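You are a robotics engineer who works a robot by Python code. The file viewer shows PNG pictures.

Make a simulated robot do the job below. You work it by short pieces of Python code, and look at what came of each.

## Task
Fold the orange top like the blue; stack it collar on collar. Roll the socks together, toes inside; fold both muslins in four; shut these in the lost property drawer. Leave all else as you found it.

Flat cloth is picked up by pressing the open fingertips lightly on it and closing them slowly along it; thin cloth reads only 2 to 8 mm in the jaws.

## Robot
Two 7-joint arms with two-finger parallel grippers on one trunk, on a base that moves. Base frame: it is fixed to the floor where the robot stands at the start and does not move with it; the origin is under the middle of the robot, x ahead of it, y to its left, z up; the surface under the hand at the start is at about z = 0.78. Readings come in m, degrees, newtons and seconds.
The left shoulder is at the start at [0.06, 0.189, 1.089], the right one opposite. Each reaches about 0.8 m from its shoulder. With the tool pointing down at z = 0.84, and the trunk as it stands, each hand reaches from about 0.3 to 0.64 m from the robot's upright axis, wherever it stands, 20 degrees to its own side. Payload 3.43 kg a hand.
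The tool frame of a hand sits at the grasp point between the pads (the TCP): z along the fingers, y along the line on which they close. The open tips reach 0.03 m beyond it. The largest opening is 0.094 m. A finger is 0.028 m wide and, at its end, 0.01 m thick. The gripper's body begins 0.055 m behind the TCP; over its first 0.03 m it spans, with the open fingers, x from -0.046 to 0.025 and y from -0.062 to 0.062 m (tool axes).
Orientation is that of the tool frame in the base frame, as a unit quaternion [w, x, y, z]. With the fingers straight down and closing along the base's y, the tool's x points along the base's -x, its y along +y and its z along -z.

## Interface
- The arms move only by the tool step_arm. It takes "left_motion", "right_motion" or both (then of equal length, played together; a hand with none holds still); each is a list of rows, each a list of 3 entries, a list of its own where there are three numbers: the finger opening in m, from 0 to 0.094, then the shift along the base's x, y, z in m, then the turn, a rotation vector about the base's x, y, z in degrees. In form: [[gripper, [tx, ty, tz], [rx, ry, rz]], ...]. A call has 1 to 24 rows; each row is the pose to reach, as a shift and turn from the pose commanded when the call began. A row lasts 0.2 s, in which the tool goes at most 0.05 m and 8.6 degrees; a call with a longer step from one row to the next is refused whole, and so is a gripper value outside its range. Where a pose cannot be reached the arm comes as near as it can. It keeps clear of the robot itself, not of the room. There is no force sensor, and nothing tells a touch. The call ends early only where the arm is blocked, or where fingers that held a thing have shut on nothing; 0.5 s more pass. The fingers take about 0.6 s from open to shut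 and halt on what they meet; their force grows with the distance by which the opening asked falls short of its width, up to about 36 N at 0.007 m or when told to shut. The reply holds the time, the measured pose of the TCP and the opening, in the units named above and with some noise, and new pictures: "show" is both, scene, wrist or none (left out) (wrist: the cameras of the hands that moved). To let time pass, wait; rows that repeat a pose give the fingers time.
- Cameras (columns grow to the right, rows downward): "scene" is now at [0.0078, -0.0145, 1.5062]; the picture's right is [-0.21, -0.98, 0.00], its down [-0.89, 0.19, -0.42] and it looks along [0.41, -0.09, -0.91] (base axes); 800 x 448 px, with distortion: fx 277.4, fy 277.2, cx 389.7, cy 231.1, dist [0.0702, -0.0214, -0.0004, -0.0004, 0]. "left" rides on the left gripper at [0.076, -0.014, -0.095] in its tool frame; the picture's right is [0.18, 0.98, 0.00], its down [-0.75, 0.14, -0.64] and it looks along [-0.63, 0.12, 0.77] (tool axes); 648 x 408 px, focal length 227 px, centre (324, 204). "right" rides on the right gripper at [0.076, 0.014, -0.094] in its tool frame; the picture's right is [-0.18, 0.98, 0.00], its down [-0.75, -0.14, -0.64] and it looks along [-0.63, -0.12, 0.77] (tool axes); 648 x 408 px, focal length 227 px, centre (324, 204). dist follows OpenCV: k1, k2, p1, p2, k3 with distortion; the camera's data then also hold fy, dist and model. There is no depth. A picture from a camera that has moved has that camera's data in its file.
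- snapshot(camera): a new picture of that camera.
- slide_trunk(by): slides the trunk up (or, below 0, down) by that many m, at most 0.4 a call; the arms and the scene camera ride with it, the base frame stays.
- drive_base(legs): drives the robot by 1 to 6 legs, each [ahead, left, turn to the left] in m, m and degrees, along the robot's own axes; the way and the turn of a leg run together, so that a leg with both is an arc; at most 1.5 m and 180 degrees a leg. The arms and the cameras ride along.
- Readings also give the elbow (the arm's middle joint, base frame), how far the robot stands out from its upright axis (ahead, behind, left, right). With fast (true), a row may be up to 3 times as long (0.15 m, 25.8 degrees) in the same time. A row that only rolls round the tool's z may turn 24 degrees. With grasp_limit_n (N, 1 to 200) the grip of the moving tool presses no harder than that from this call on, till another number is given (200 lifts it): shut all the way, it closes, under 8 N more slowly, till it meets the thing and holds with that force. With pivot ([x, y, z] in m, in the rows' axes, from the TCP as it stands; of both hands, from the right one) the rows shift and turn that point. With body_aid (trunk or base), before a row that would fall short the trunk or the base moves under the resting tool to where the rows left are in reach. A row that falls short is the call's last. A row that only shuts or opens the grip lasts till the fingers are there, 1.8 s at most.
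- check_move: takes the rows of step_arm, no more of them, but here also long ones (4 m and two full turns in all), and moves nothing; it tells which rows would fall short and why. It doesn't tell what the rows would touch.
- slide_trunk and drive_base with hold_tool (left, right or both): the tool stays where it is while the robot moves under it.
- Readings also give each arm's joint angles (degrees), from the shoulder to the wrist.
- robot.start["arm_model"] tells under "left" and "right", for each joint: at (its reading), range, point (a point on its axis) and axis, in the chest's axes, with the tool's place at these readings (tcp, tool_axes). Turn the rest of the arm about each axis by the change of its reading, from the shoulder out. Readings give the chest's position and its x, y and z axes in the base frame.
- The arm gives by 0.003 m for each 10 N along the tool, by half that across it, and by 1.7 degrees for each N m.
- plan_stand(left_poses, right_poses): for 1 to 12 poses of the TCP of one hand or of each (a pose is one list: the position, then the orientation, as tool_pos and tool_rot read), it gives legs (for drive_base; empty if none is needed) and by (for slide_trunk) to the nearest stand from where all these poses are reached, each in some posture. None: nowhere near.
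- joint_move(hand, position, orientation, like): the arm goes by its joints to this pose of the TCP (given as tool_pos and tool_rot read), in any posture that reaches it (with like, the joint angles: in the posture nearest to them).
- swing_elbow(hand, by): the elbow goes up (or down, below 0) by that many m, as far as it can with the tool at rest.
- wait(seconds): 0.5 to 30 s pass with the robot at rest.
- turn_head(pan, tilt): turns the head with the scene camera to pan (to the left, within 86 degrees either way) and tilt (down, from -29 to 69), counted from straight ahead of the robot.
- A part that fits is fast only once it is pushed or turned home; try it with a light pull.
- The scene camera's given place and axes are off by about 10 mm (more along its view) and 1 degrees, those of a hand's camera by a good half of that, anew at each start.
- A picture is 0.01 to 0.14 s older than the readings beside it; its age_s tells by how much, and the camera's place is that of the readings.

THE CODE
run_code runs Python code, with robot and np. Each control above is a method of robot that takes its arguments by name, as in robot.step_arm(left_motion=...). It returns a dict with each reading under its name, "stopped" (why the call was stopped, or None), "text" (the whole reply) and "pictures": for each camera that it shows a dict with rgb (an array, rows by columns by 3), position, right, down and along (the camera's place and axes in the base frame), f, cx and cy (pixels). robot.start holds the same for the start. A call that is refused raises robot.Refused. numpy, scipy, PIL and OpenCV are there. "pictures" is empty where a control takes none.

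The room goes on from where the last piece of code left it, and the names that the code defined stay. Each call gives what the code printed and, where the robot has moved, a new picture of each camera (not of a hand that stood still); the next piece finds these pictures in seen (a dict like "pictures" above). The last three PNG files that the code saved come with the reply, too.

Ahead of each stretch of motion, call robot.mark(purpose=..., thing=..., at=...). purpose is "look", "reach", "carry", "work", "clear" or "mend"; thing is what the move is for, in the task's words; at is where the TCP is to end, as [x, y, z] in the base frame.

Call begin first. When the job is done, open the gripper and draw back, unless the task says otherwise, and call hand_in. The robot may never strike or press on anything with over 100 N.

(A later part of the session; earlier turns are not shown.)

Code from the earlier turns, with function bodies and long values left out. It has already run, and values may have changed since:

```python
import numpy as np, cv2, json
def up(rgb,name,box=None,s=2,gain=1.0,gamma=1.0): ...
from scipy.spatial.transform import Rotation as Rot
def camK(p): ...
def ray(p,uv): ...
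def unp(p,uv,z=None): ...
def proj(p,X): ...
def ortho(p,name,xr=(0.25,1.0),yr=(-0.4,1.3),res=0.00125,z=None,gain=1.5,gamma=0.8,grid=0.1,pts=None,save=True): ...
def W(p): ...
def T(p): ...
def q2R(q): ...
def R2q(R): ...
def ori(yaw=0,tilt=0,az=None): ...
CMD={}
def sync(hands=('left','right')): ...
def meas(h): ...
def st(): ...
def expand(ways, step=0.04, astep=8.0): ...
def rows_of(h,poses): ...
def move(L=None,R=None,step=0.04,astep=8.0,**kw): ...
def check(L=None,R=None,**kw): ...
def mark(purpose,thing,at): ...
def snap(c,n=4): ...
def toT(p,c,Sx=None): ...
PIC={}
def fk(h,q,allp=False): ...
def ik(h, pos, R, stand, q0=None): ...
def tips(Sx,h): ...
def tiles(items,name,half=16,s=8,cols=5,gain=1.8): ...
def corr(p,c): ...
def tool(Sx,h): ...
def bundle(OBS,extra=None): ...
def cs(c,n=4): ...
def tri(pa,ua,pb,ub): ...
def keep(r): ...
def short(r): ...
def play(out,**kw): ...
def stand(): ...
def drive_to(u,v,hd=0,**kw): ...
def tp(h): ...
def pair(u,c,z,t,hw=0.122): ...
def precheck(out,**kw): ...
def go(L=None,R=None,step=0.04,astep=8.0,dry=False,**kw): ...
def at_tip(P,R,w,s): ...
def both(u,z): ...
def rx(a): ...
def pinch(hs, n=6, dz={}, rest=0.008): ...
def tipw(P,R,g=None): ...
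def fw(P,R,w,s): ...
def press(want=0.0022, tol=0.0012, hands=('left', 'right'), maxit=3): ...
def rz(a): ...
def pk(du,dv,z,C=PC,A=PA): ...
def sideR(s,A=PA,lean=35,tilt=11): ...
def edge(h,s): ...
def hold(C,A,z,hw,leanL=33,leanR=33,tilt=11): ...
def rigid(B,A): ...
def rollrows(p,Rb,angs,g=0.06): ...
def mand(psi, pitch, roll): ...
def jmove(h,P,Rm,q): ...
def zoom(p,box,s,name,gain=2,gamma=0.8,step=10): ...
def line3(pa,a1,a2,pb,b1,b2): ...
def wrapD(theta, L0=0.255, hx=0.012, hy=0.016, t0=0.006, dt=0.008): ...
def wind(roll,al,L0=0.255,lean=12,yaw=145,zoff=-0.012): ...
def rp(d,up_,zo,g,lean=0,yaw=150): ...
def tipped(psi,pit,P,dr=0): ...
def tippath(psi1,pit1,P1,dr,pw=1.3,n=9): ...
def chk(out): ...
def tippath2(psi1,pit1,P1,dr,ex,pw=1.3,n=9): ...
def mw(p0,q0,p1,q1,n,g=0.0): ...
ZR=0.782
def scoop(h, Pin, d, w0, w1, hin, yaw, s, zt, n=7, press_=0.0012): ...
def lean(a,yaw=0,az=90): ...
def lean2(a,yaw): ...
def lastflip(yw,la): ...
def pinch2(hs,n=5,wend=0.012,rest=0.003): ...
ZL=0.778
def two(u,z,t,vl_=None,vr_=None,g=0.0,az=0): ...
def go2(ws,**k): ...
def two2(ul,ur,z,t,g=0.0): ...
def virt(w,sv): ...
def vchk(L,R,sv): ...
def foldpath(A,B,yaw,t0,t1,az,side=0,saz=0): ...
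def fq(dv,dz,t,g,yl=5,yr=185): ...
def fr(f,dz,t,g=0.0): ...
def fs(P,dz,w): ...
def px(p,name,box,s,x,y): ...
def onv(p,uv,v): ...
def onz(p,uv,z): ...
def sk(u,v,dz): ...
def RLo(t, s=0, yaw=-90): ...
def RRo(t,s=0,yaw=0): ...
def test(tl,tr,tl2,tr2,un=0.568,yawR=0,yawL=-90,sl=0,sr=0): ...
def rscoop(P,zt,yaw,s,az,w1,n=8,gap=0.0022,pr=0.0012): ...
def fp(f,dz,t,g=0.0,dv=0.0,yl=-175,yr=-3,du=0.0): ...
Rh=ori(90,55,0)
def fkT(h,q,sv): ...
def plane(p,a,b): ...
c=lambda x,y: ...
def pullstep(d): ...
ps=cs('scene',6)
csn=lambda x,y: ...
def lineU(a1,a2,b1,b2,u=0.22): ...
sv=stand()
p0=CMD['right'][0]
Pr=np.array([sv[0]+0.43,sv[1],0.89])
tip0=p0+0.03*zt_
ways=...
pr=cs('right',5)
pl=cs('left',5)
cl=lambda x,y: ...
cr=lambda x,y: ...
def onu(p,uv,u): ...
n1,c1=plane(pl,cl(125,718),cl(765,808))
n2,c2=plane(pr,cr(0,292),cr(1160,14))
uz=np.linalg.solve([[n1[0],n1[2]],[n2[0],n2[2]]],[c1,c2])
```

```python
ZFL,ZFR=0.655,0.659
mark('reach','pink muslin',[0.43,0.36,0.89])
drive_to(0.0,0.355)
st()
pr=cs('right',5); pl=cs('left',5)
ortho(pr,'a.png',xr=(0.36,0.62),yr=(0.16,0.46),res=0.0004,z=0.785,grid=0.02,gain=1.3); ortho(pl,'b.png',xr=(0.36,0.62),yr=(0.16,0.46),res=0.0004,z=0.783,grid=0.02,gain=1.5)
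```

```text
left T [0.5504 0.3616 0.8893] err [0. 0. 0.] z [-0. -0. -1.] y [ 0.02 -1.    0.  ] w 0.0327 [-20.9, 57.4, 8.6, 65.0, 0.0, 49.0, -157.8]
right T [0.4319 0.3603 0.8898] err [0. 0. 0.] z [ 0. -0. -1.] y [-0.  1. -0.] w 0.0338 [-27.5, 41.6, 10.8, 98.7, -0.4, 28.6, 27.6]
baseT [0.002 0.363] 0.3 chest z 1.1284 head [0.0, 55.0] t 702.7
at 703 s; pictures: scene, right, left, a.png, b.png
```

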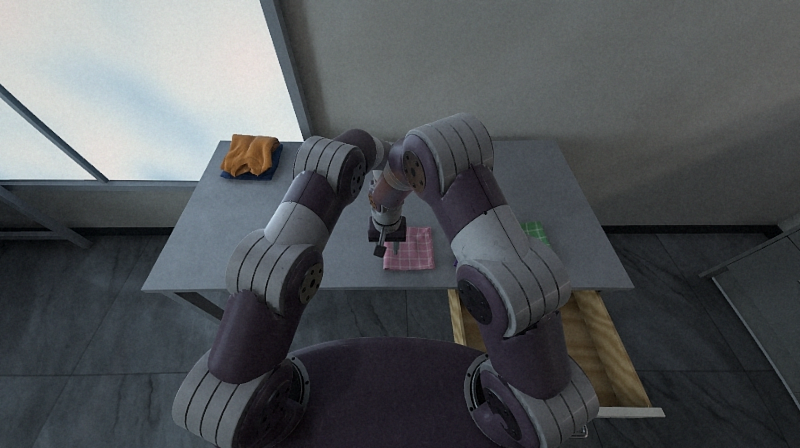

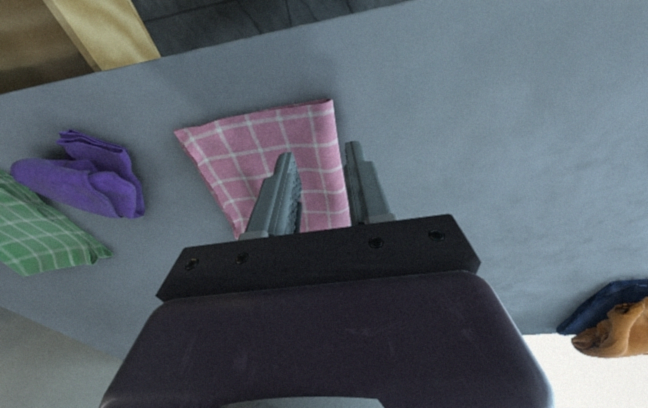

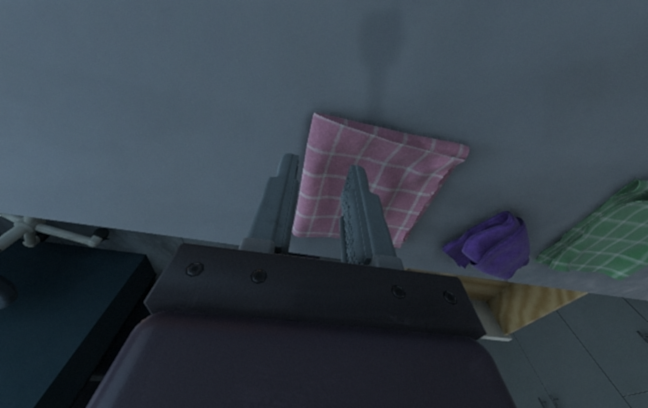

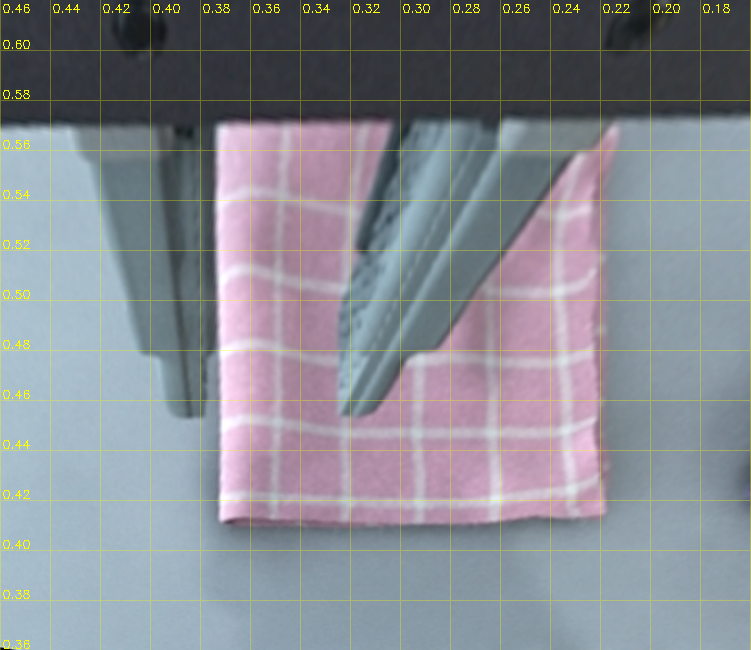

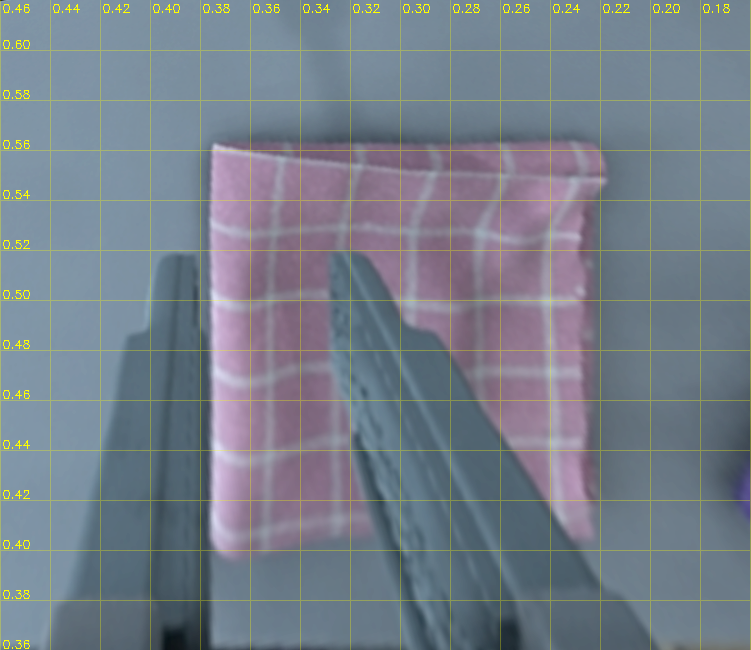

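```python
dS=np.array([0,-1.0,0])
PinR=[0.428,0.346]; PinL=[0.545,0.350]
oR,th=scoop('right',PinR,dS,0.036,0.012,0.002,0,-1,ZR,n=6); oL,th=scoop('left',PinL,dS,0.036,0.012,0.002,-179,1,ZL,n=6)
mark('reach','pink muslin',oR[0][0])
up_=np.array([0,0,0.018])
go2([((oL[0][0]+up_,oL[0][1],0.036),(oR[0][0]+up_,oR[0][1],0.036)),(tuple(oL[0]),tuple(oR[0]))],step=[0.035,0.009])
st()
pr=cs('right',3); pl=cs('left',3)
up(pr['rgb'],'a.png',box=(180,40,460,250),s=4,gain=1.3); up(pl['rgb'],'b.png',box=(200,50,480,260),s=4,gain=1.6)
```

```text
left T [0.5441 0.3693 0.8092] err [-0.6 -0.8  0.6] z [ 0.   -0.07 -1.  ] y [ 0.02 -1.    0.07] w 0.0356 [-18.8, 64.3, 12.5, 63.2, 5.8, 38.6, -164.4]
right T [0.4275 0.366  0.814 ] err [-0.5 -0.2  1.4] z [-0.   -0.07 -1.  ] y [-0.    1.   -0.07] w 0.0367 [-30.2, 52.8, 13.5, 91.3, -8.6, 24.7, 37.9]
baseT [0.002 0.363] 0.2 chest z 1.1284 head [0.0, 55.0] t 703.8
at 704 s; pictures: scene, right, left, a.png, b.png
```

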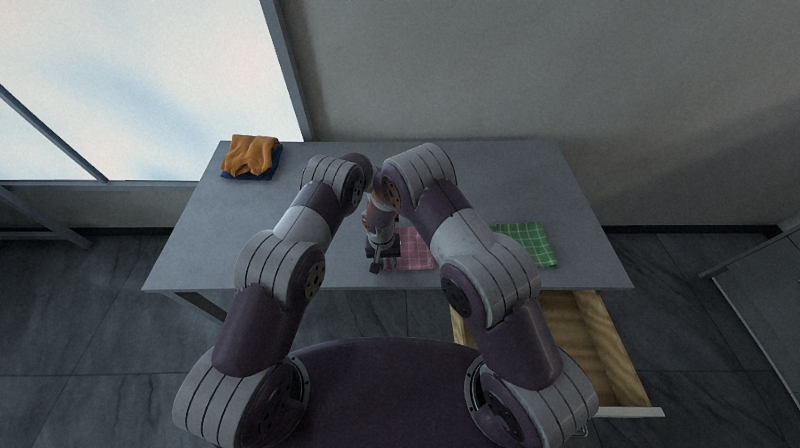

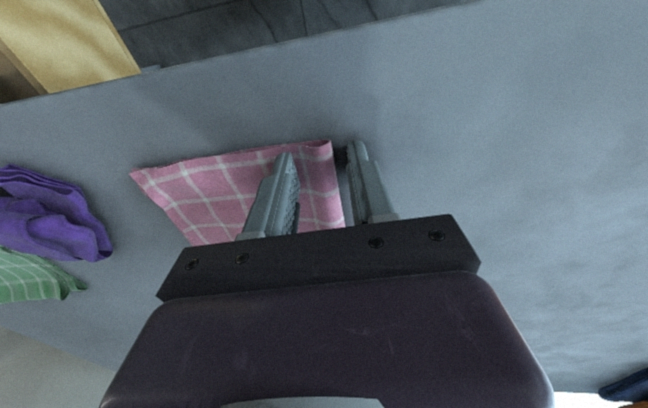

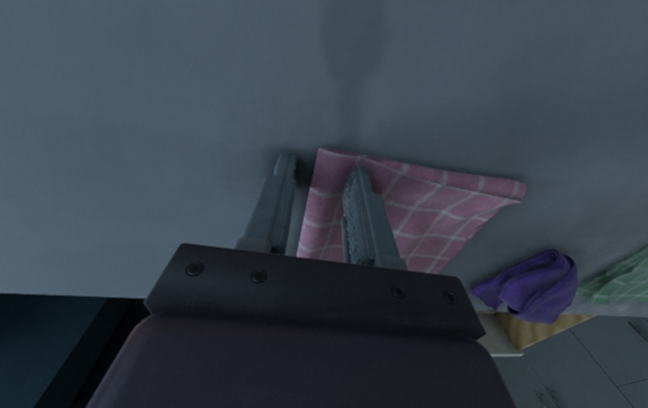

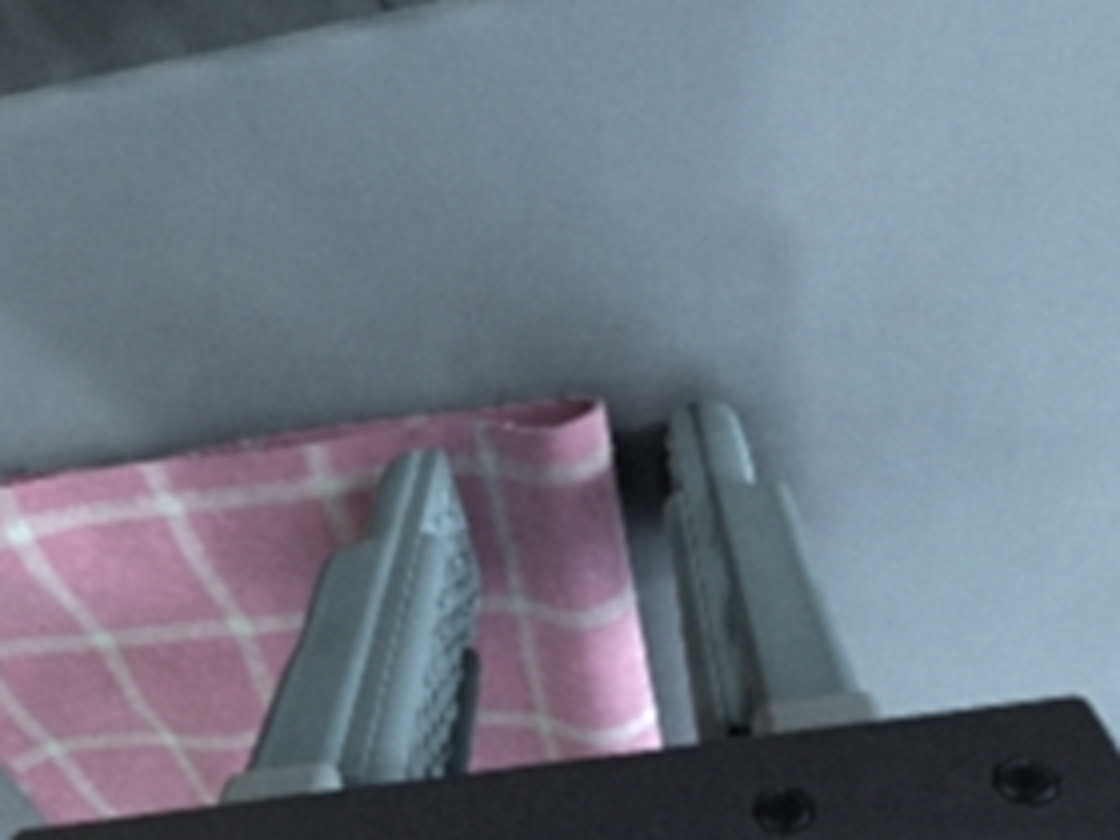

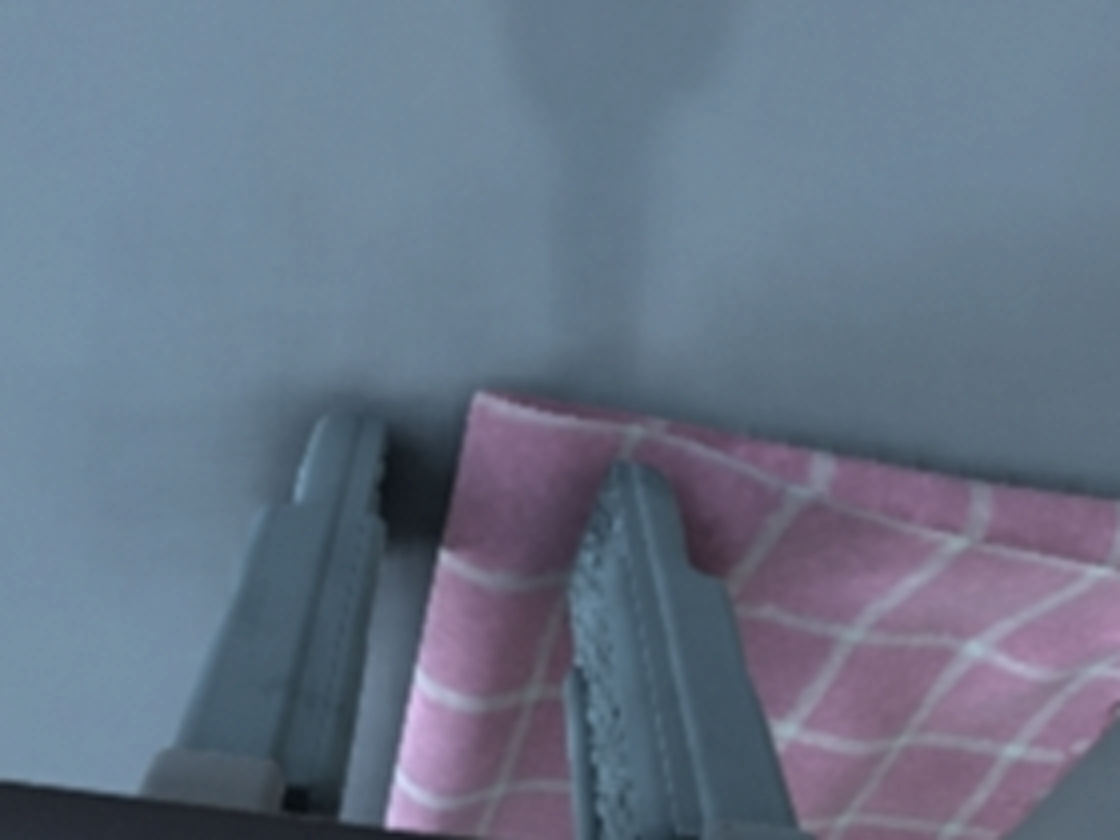

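```python
def finish(o,Pin,zt,hin,s,rest=0.004):
    R_=o[-1][1]; p=at_tip([Pin[0],Pin[1],zt+hin+0.0003],R_,rest,s)
    return o+[[p,R_,0.0],[p.copy(),R_,0.0]]
oL,th=scoop('left',PinL,dS,0.036,0.012,0.002,-179,1,ZL-0.001,n=6)
mark('reach','pink muslin',oR[-1][0])
play({'left':finish(oL[1:],PinL,ZL-0.001,0.002,1),'right':finish(oR[1:],PinR,ZR,0.002,-1)})
st()
pr=cs('right',3); pl=cs('left',3)
up(pr['rgb'],'a.png',box=(180,40,460,250),s=4,gain=1.3); up(pl['rgb'],'b.png',box=(200,50,480,260),s=4,gain=1.6)
```

```text
left T [0.5443 0.3571 0.8096] err [-0.7  0.3  1. ] z [ 0.   -0.16 -0.99] y [ 0.02 -0.99  0.16] w 0.0024 [-18.1, 64.1, 13.1, 63.0, 14.3, 37.6, -171.8]
right T [0.4279 0.3528 0.8138] err [-0.1 -0.   0.2] z [-0.   -0.16 -0.99] y [-0.    0.99 -0.16] w 0.0024 [-30.8, 53.4, 13.7, 90.2, -16.9, 28.6, 45.8]
baseT [0.002 0.363] 0.2 chest z 1.1282 head [0.0, 55.0] t 705.3
at 705 s; pictures: scene, right, left, a.png, b.png
```

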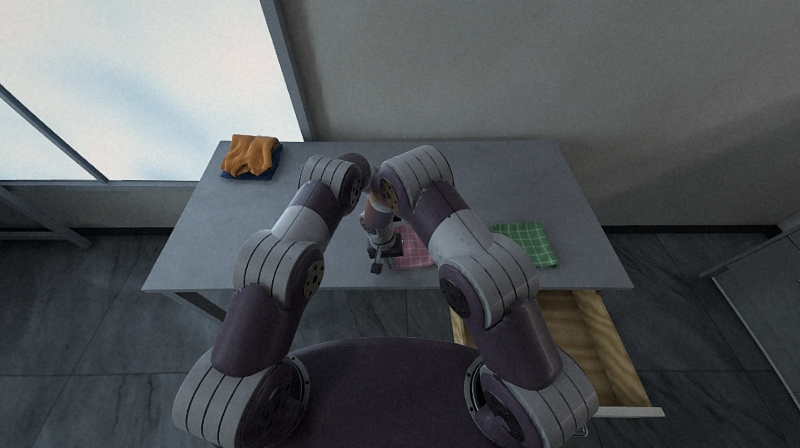

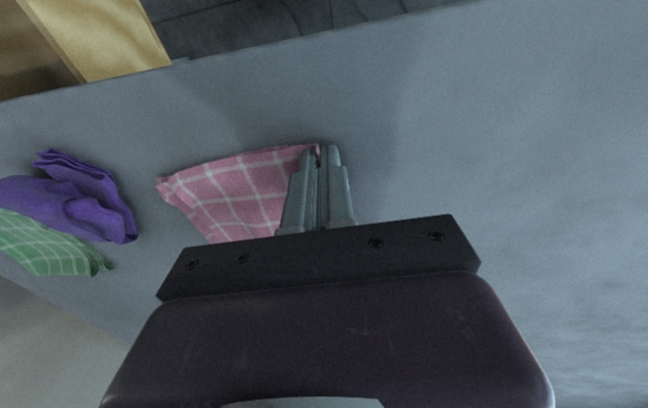

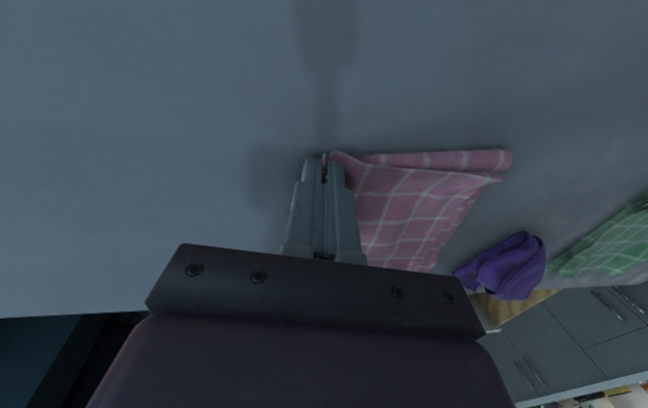

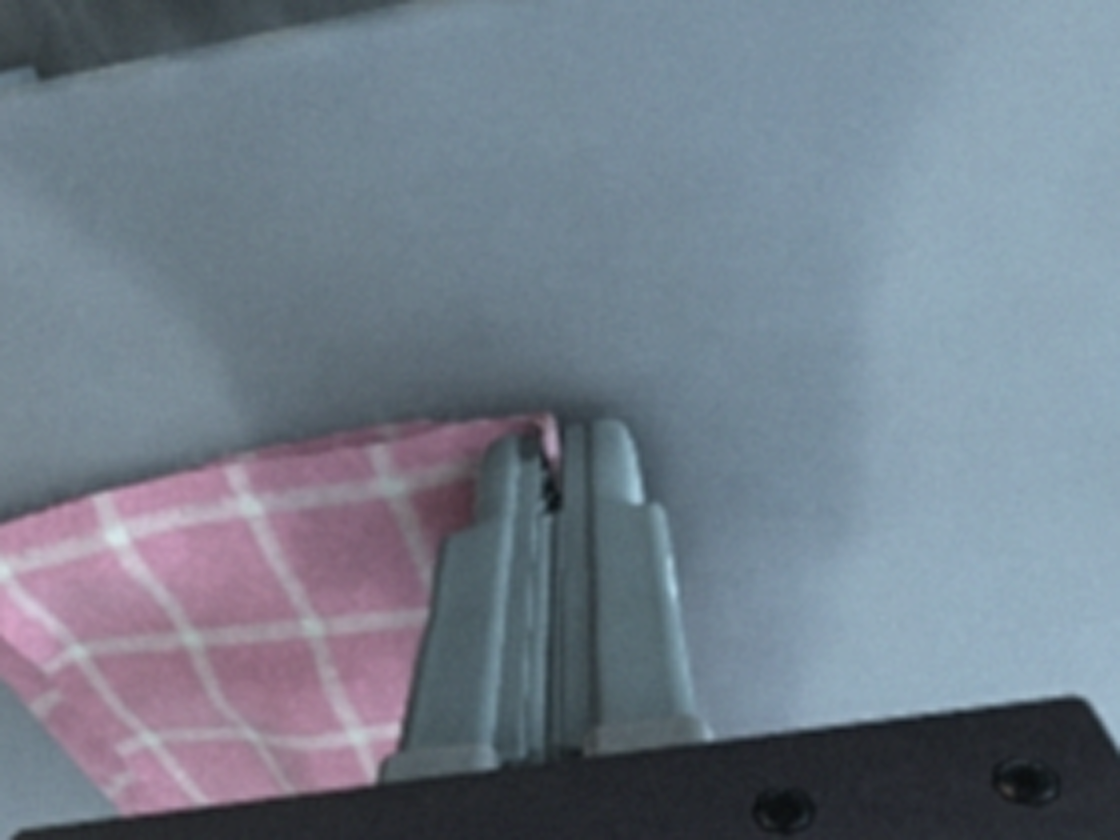

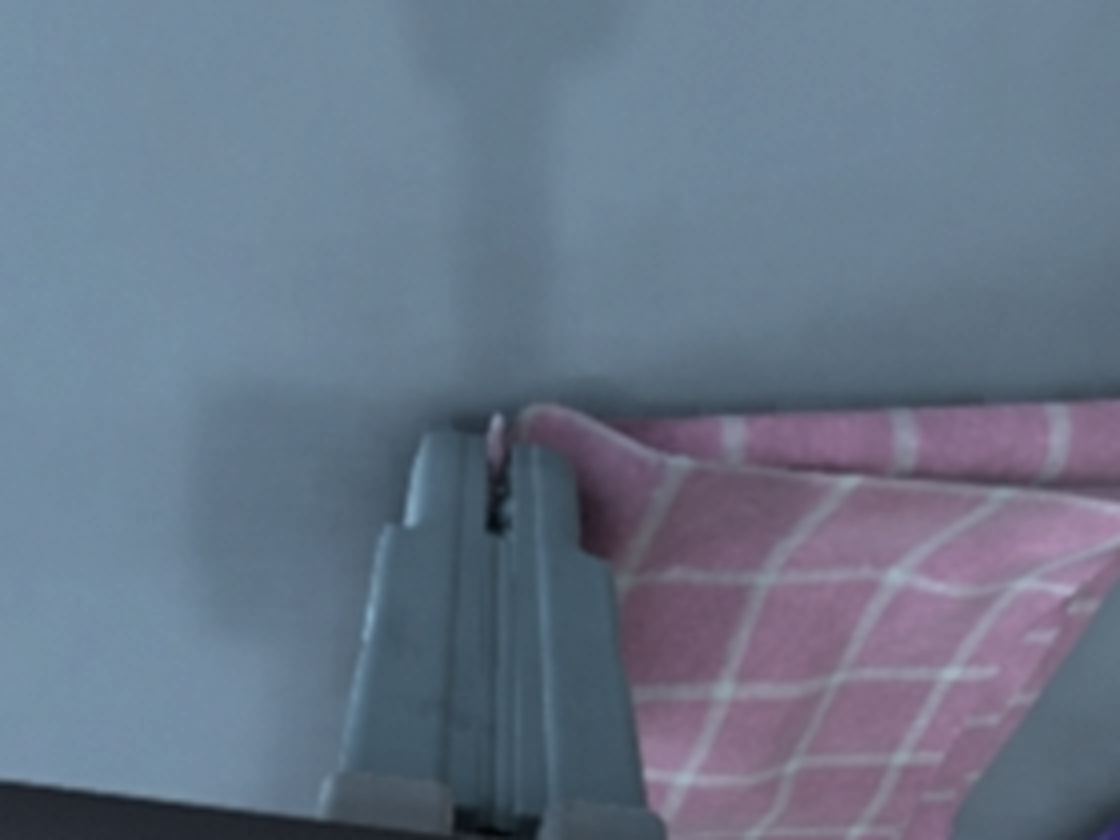

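```python
tL=CMD['left'][0]+CMD['left'][1].apply([0,0,0.03]); tR=CMD['right'][0]+CMD['right'][1].apply([0,0,0.03]); print(tL,tR)
mark('carry','pink muslin',[0.20,0.0,0.69])
dl=np.array([0,0.004,0.06])
go2([(tipw(tL+dl,ori(-179,6,-90),0.0),tipw(tR+dl,ori(0,6,-90),0.0))],step=0.02)
st()
pr=cs('right',3); pl=cs('left',3)
up(pr['rgb'],'a.png',box=(130,40,460,270),s=4,gain=1.3); up(pl['rgb'],'b.png',box=(220,50,550,280),s=4,gain=1.6)
```

```text
[0.5449651  0.35197393 0.77898005] [0.428      0.34797423 0.78398   ]
left T [0.5441 0.3592 0.8694] err [-0.9  0.1  0.6] z [ 0.   -0.11 -0.99] y [ 0.02 -0.99  0.11] w 0.0024 [-19.0, 56.5, 11.9, 67.0, 8.6, 42.7, -166.0]
right T [0.4272 0.355  0.8743] err [-0.8 -0.1  0.5] z [ 0.   -0.1  -0.99] y [ 0.    0.99 -0.1 ] w 0.0024 [-29.7, 43.9, 12.3, 96.1, -10.3, 31.0, 38.7]
baseT [0.002 0.363] 0.3 chest z 1.1282 head [0.0, 55.0] t 706.5
at 707 s; pictures: scene, right, left, a.png, b.png
```

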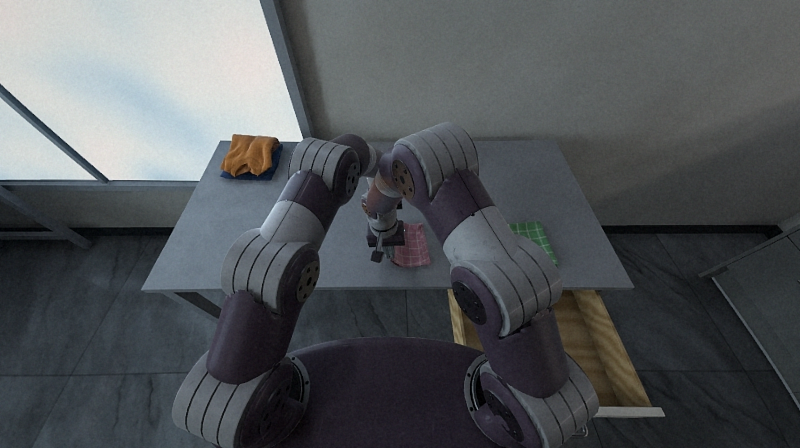

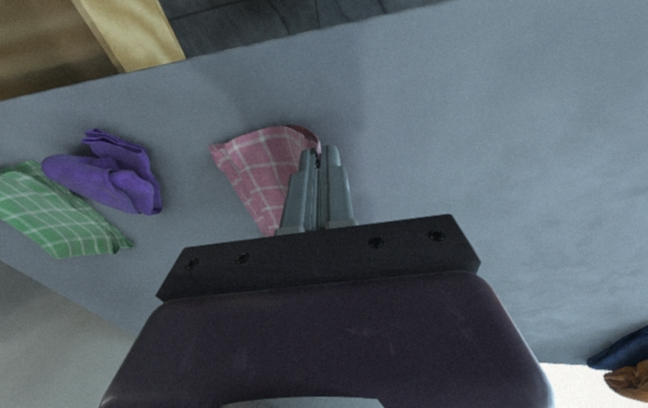

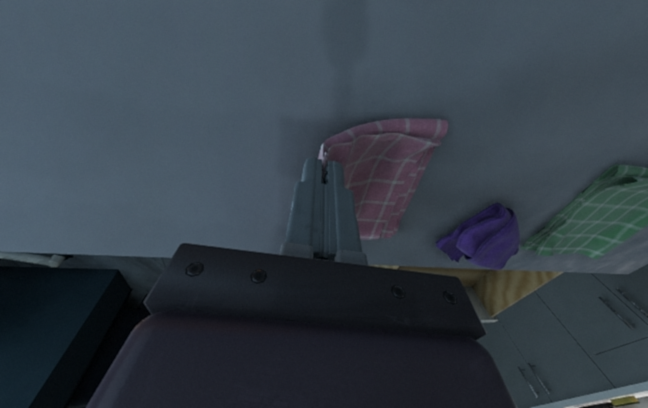

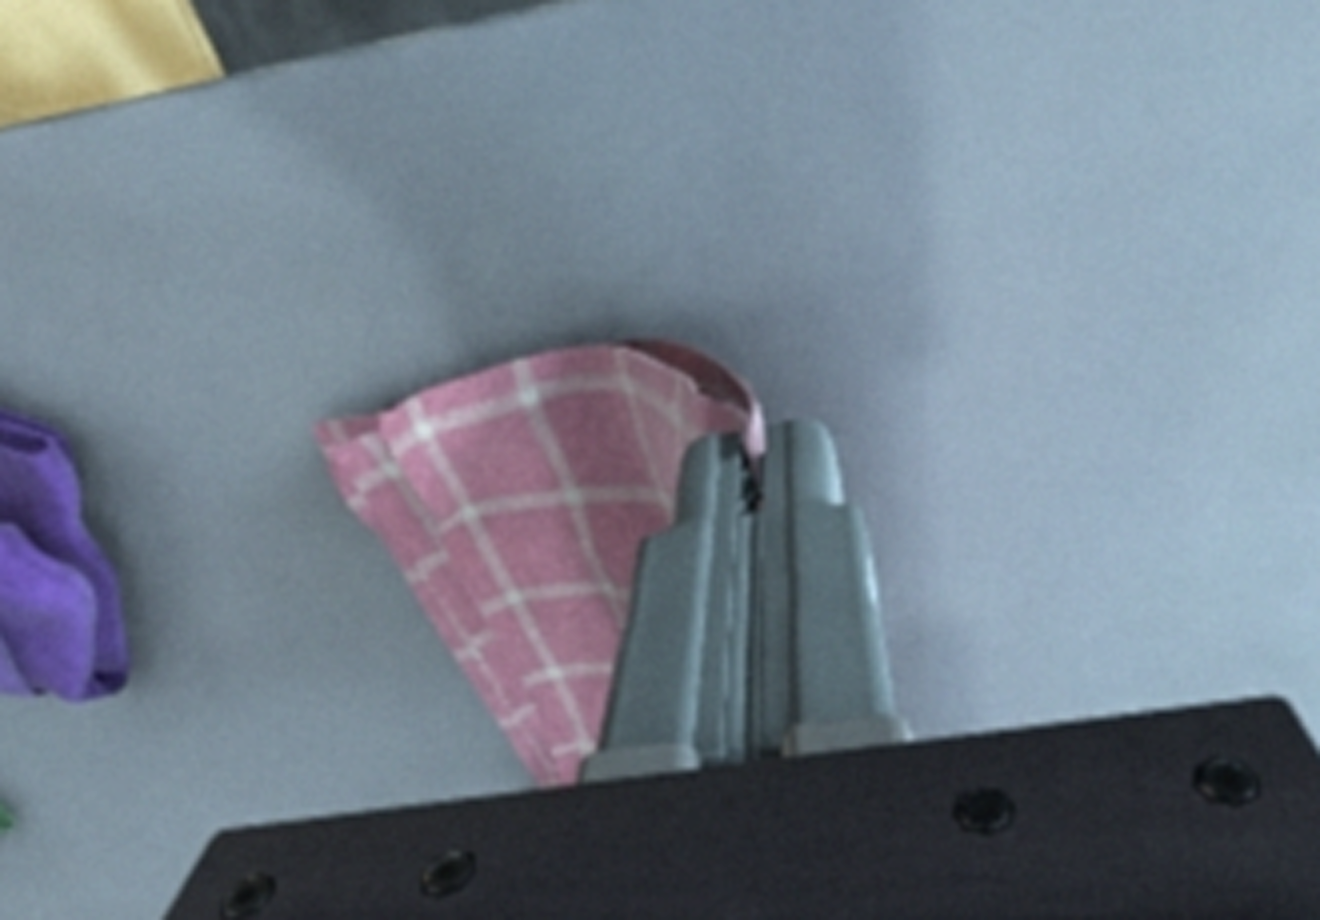

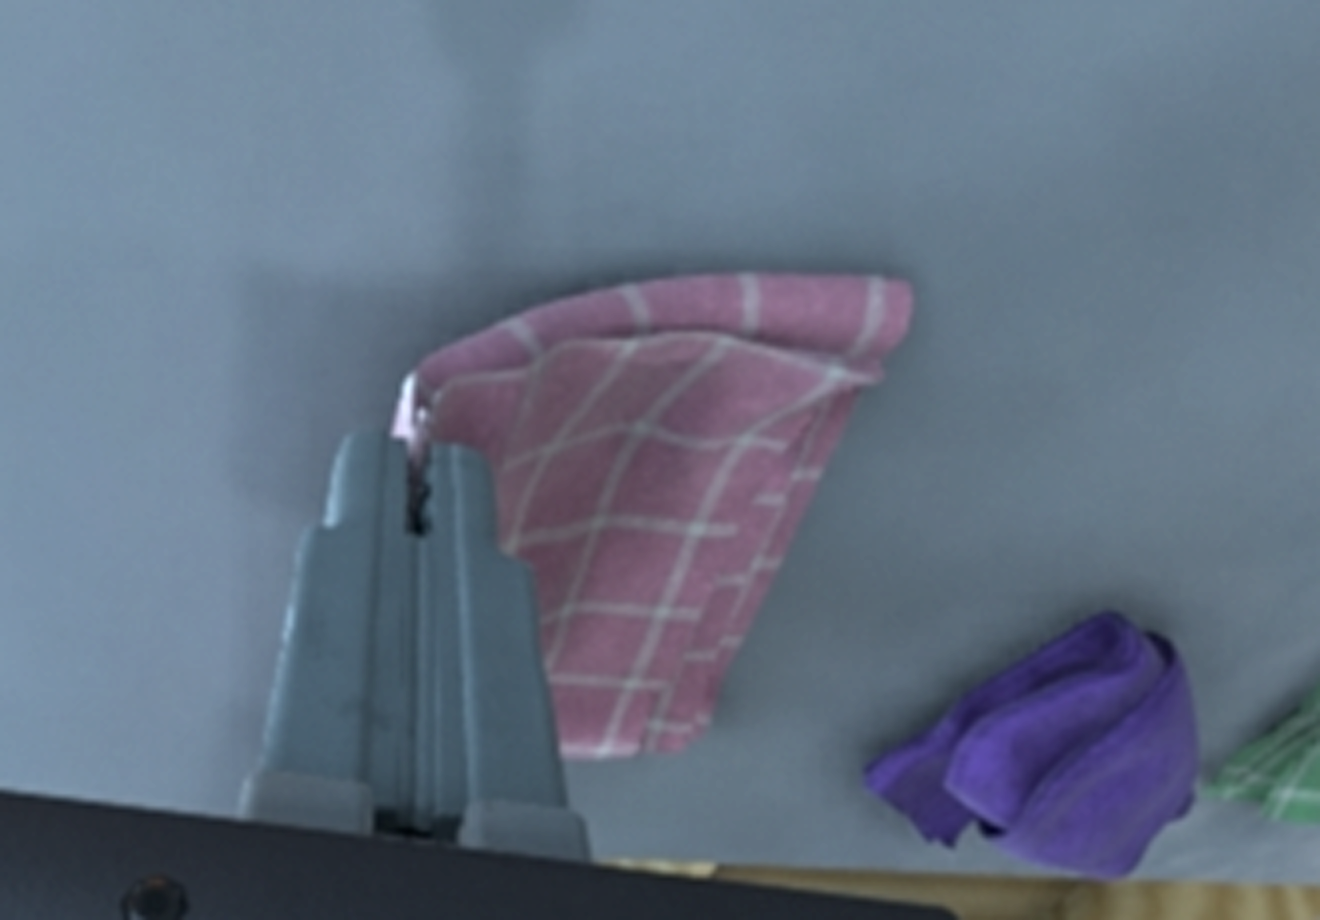

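```python
Mp=(tL+tR)/2+[0,0.004,0]; half=(tL-tR)/2; dzh=half[2]; half[2]=0
def pair(M,phi,tilt=0,az=0,half=half,yl=-179,yr=0,g=0.0,sgn=1):
    Rz=Rot.from_euler('z',phi,degrees=True); h=Rz.apply(half)
    return (tipw(np.array(M)+h+[0,0,-0.002],ori(yl+phi,tilt,az),g),tipw(np.array(M)-h+[0,0,0.002],ori(yr+phi,tilt,az),g))
ws=[pair([Mp[0],Mp[1],0.93],0),pair([Mp[0]-0.002,Mp[1],0.96],10)]+[pair([Mp[0]-0.005,Mp[1],0.965],f) for f in (30,50,70,89)]
go2(ws,step=0.025,astep=7,dry=True)
go2(ws,step=0.025,astep=7)
st()
ps=cs('scene',3); up(ps['rgb'],'a.png',box=(300,130,500,300),s=5,gain=1.6)
```

```text
CHECK(18 rows): left hand would fall short: row 5, 6, 7, 8 (row 5: joint 6 at its end (1 is at the shoulder); short by 0.007 m and 2.0 degrees; no clear posture reaches the last pose from here; it does with the base -0.071 m ahead and -0.071 to the left; it does with the tool turned by [-30.0, 2.0, 0.0] degrees about the base axes; with body_aid the robot looks for a place from which the rows are in reach)
not ok
CHECK(18 rows): left hand would fall short: row 5, 6, 7, 8 (row 5: joint 6 at its end (1 is at the shoulder); short by 0.007 m and 2.0 degrees; no clear posture reaches the last pose from here; it does with the base -0.071 m ahead and -0.071 to the left; it does with the tool turned by [-30.0, 2.0, 0.0] degrees about the base axes; with body_aid the robot looks for a place from which the rows are in reach)
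Traceback (most recent call last):
  File "code263", line 7, in <module>
    go2(ws,step=0.025,astep=7)
    ~~~^^^^^^^^^^^^^^^^^^^^^^^
  File "code142", line 6, in go2
    def go2(ws,**k): return go(L=[w[0] for w in ws],R=[w[1] for w in ws],**k)
                            ~~^^^^^^^^^^^^^^^^^^^^^^^^^^^^^^^^^^^^^^^^^^^^^^^
  File "code23", line 16, in go
    if not ok: raise RuntimeError('not run')
               ^^^^^^^^^^^^^^^^^^^^^^^^^^^^^
RuntimeError: not run
at 707 s; pictures: scene
```

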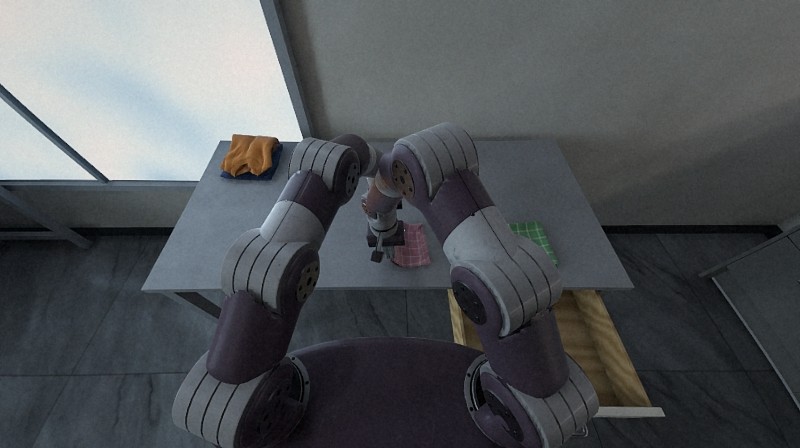

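```python
ws=[pair([Mp[0]-0.012,Mp[1],0.925],0,4,0),pair([Mp[0]-0.025,Mp[1],0.955],10,5,0)]+[pair([Mp[0]-0.03,Mp[1],0.96],f,t,0) for f,t in ((30,5),(50,4),(70,3),(89,3))]
go2(ws,step=0.025,astep=7)
st()
ps=cs('scene',3); up(ps['rgb'],'a.png',box=(300,130,500,300),s=5,gain=1.6)
```

```text
left T [0.4538 0.4127 0.988 ] err [-0.1  0.2  0. ] z [ 0.05 -0.   -1.  ] y [ 1.   -0.    0.05] w 0.0024 [-19.4, 23.3, 18.2, 96.1, -1.3, 39.6, -69.6]
right T [0.4559 0.295  0.9924] err [-0.  -0.4  0.4] z [ 0.05  0.   -1.  ] y [-1.    0.02 -0.05] w 0.0024 [-18.1, 27.9, 8.3, 102.0, -1.0, 39.1, -70.3]
baseT [0.002 0.363] 0.3 chest z 1.1283 head [0.0, 55.0] t 710.5
at 711 s; pictures: scene, right, left, a.png
```

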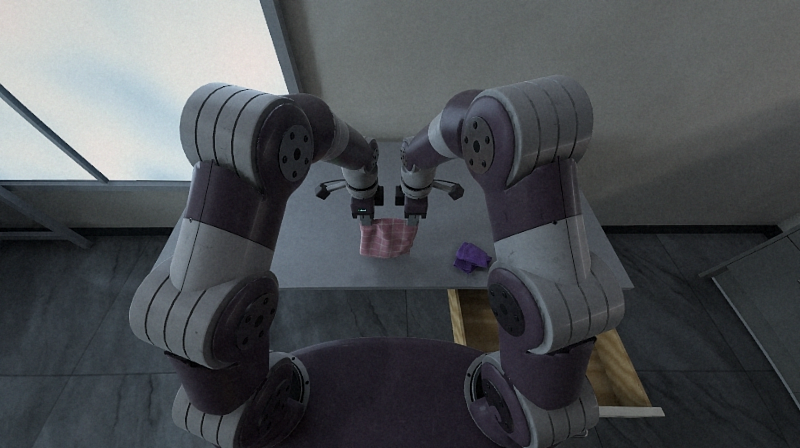

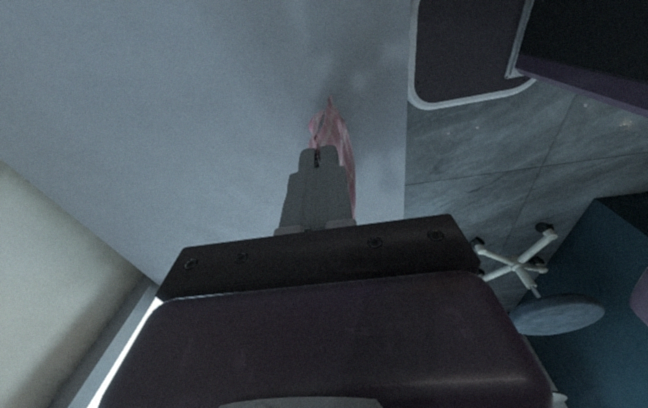

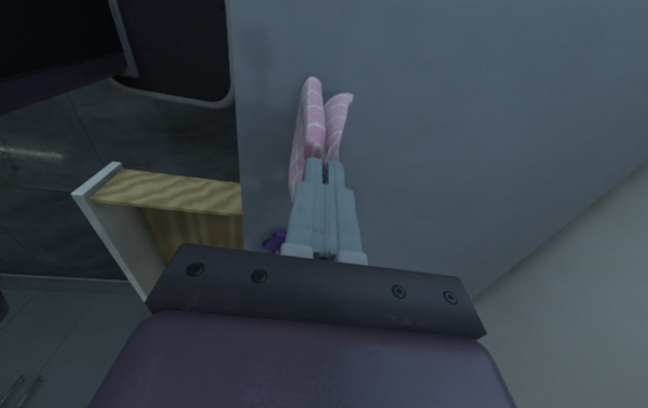

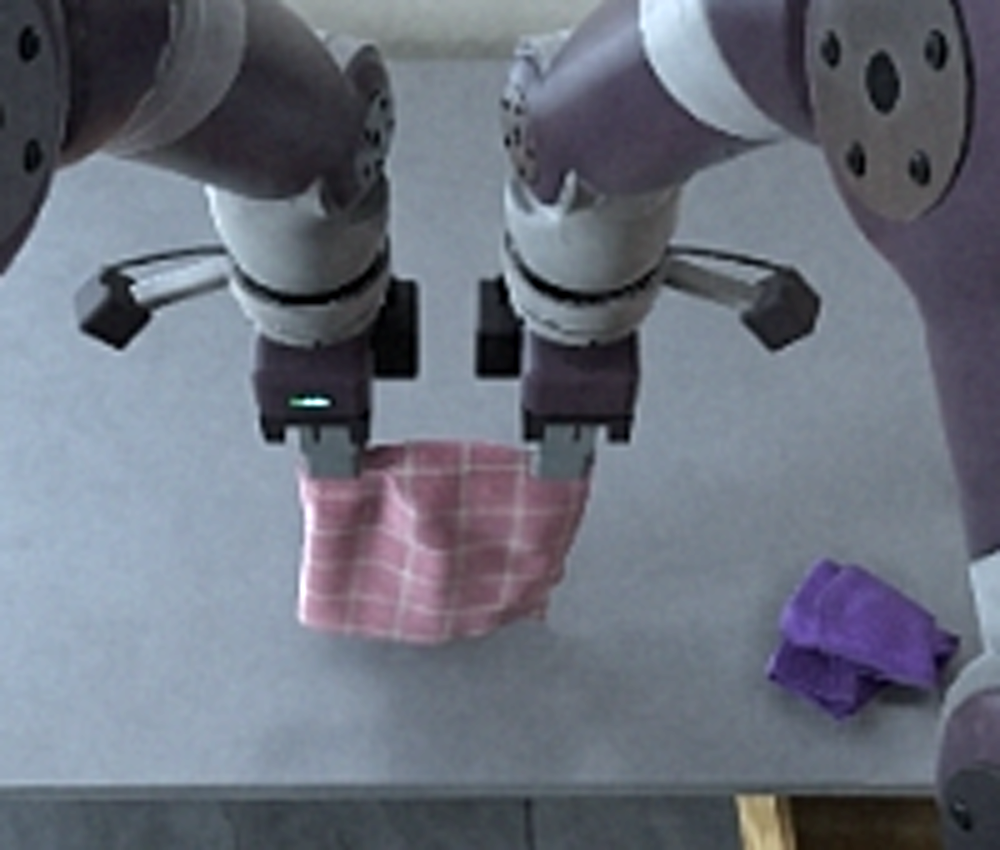

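```python
vc=0.04; ZF=(ZFL+ZFR)/2
lay=[(0.305,0.90,8),(0.333,0.825,12),(0.315,0.797,13),(0.275,0.765,14),(0.225,0.712,16),(0.192,0.672,18),(0.178,0.664,18)]
ws=[pair([u,vc,z],89,t,0) for u,z,t in lay]
ok,txt=vchk([w[0] for w in ws],[w[1] for w in ws],(-0.2,0.045,0)); print(ok,txt)
if ok:
    mark('carry','pink muslin',[0.17,0.04,0.69])
    drive_to(-0.2,0.045); st()
    ps=cs('scene',3); up(ps['rgb'],'a.png',box=(300,130,520,320),s=5,gain=1.6)
```

```text
True every row is in reach
left T [0.2472 0.0977 0.9886] err [0. 0. 0.] z [ 0.05  0.   -1.  ] y [ 1.   -0.    0.05] w 0.0024 [-19.5, 23.4, 18.2, 96.0, -1.6, 39.7, -69.0]
right T [ 0.2485 -0.02    0.9926] err [0. 0. 0.] z [ 0.05  0.   -1.  ] y [-1.    0.03 -0.05] w 0.0024 [-18.1, 27.7, 8.4, 102.2, -1.0, 38.9, -70.0]
baseT [-0.203  0.049] -0.4 chest z 1.1284 head [0.0, 55.0] t 713.8
at 714 s; pictures: scene, right, left, a.png
```

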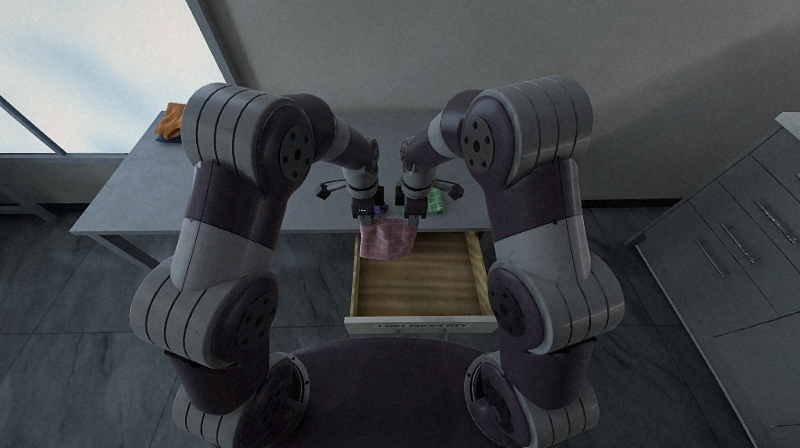

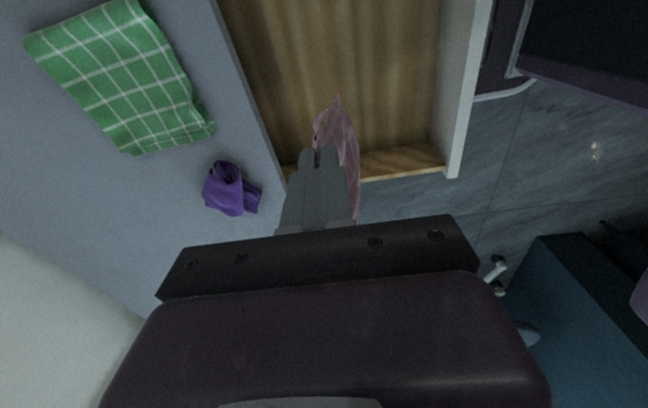

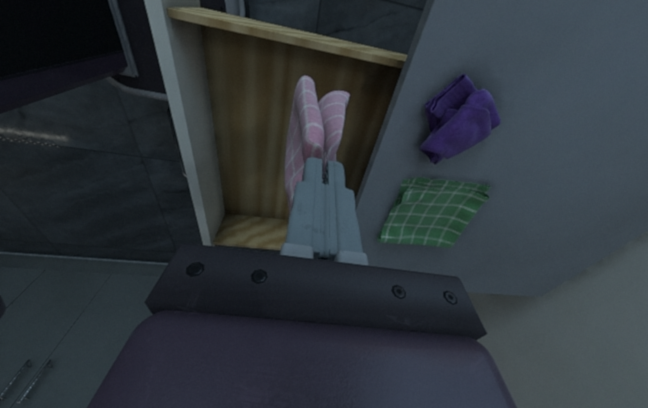

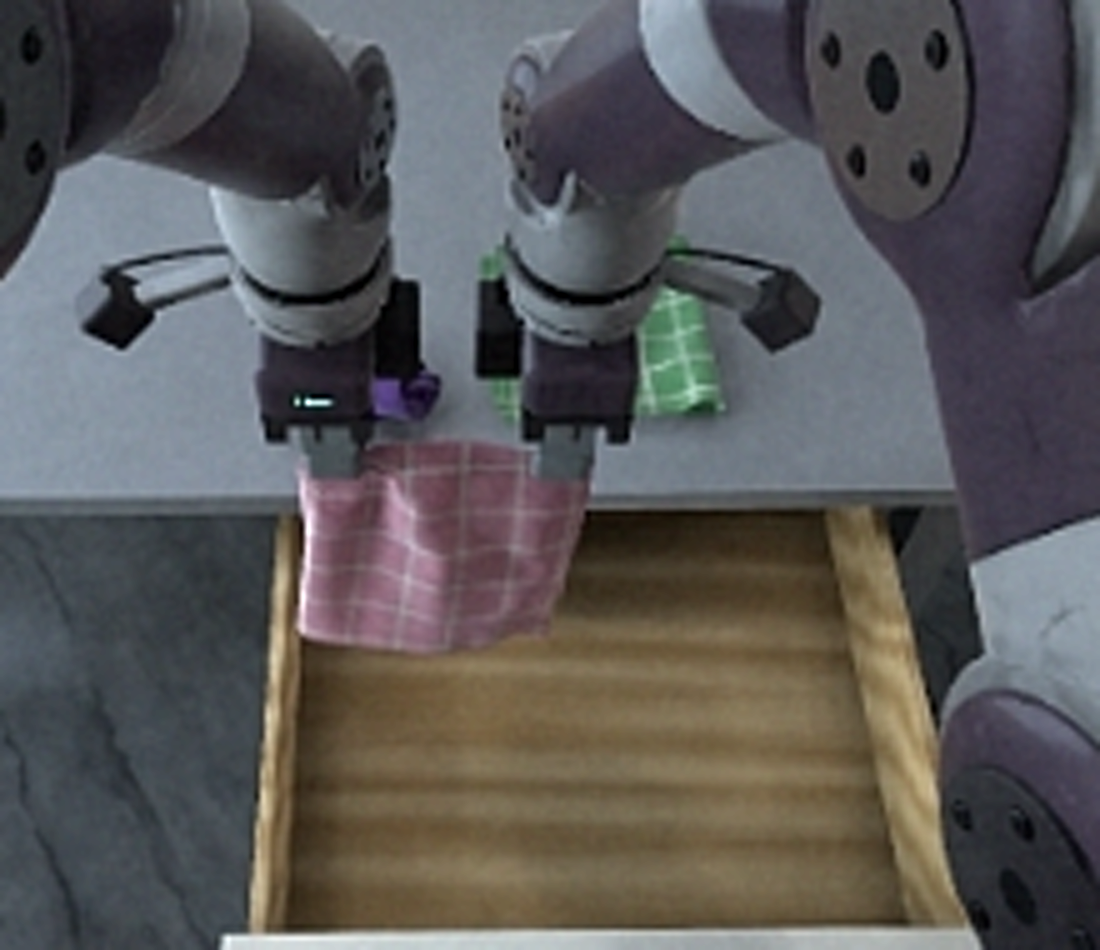

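```python
pl=cs('left',3)
print('left wall inner',np.round(onz(pl,(300,44),0.74),3),'front inner top',np.round(onz(pl,(190,130),0.752),3),'table edge',np.round(onz(pl,(385,125),0.775),3))
go2(ws[:4],step=[0.03,0.025,0.018,0.018])
st()
pr=cs('right',3); pl=cs('left',3); ps=cs('scene',3)
up(pr['rgb'],'a.png',box=(180,20,460,250),s=4,gain=1.5); up(pl['rgb'],'b.png',box=(200,20,480,260),s=4,gain=1.9); up(ps['rgb'],'c.png',box=(330,170,500,320),s=6,gain=1.7)
```

```text
left wall inner [0.219 0.145 0.74 ] front inner top [0.072 0.013 0.752] table edge [0.348 0.077 0.775]
left T [0.2666 0.0988 0.7914] err [-0.2  0.3 -0.7] z [ 0.24 -0.01 -0.97] y [ 0.97 -0.    0.24] w 0.0024 [-20.2, 38.6, 45.4, 76.6, -36.4, 7.6, -33.9]
right T [ 0.2691 -0.0176  0.7964] err [0.4 0.9 0.3] z [ 0.24 -0.   -0.97] y [-0.97  0.01 -0.24] w 0.0024 [-19.4, 40.8, 39.4, 81.4, -41.4, 7.0, -29.4]
baseT [-0.203  0.049] -0.4 chest z 1.1284 head [0.0, 55.0] t 718.0
at 718 s; pictures: scene, right, left, a.png, b.png, c.png
```

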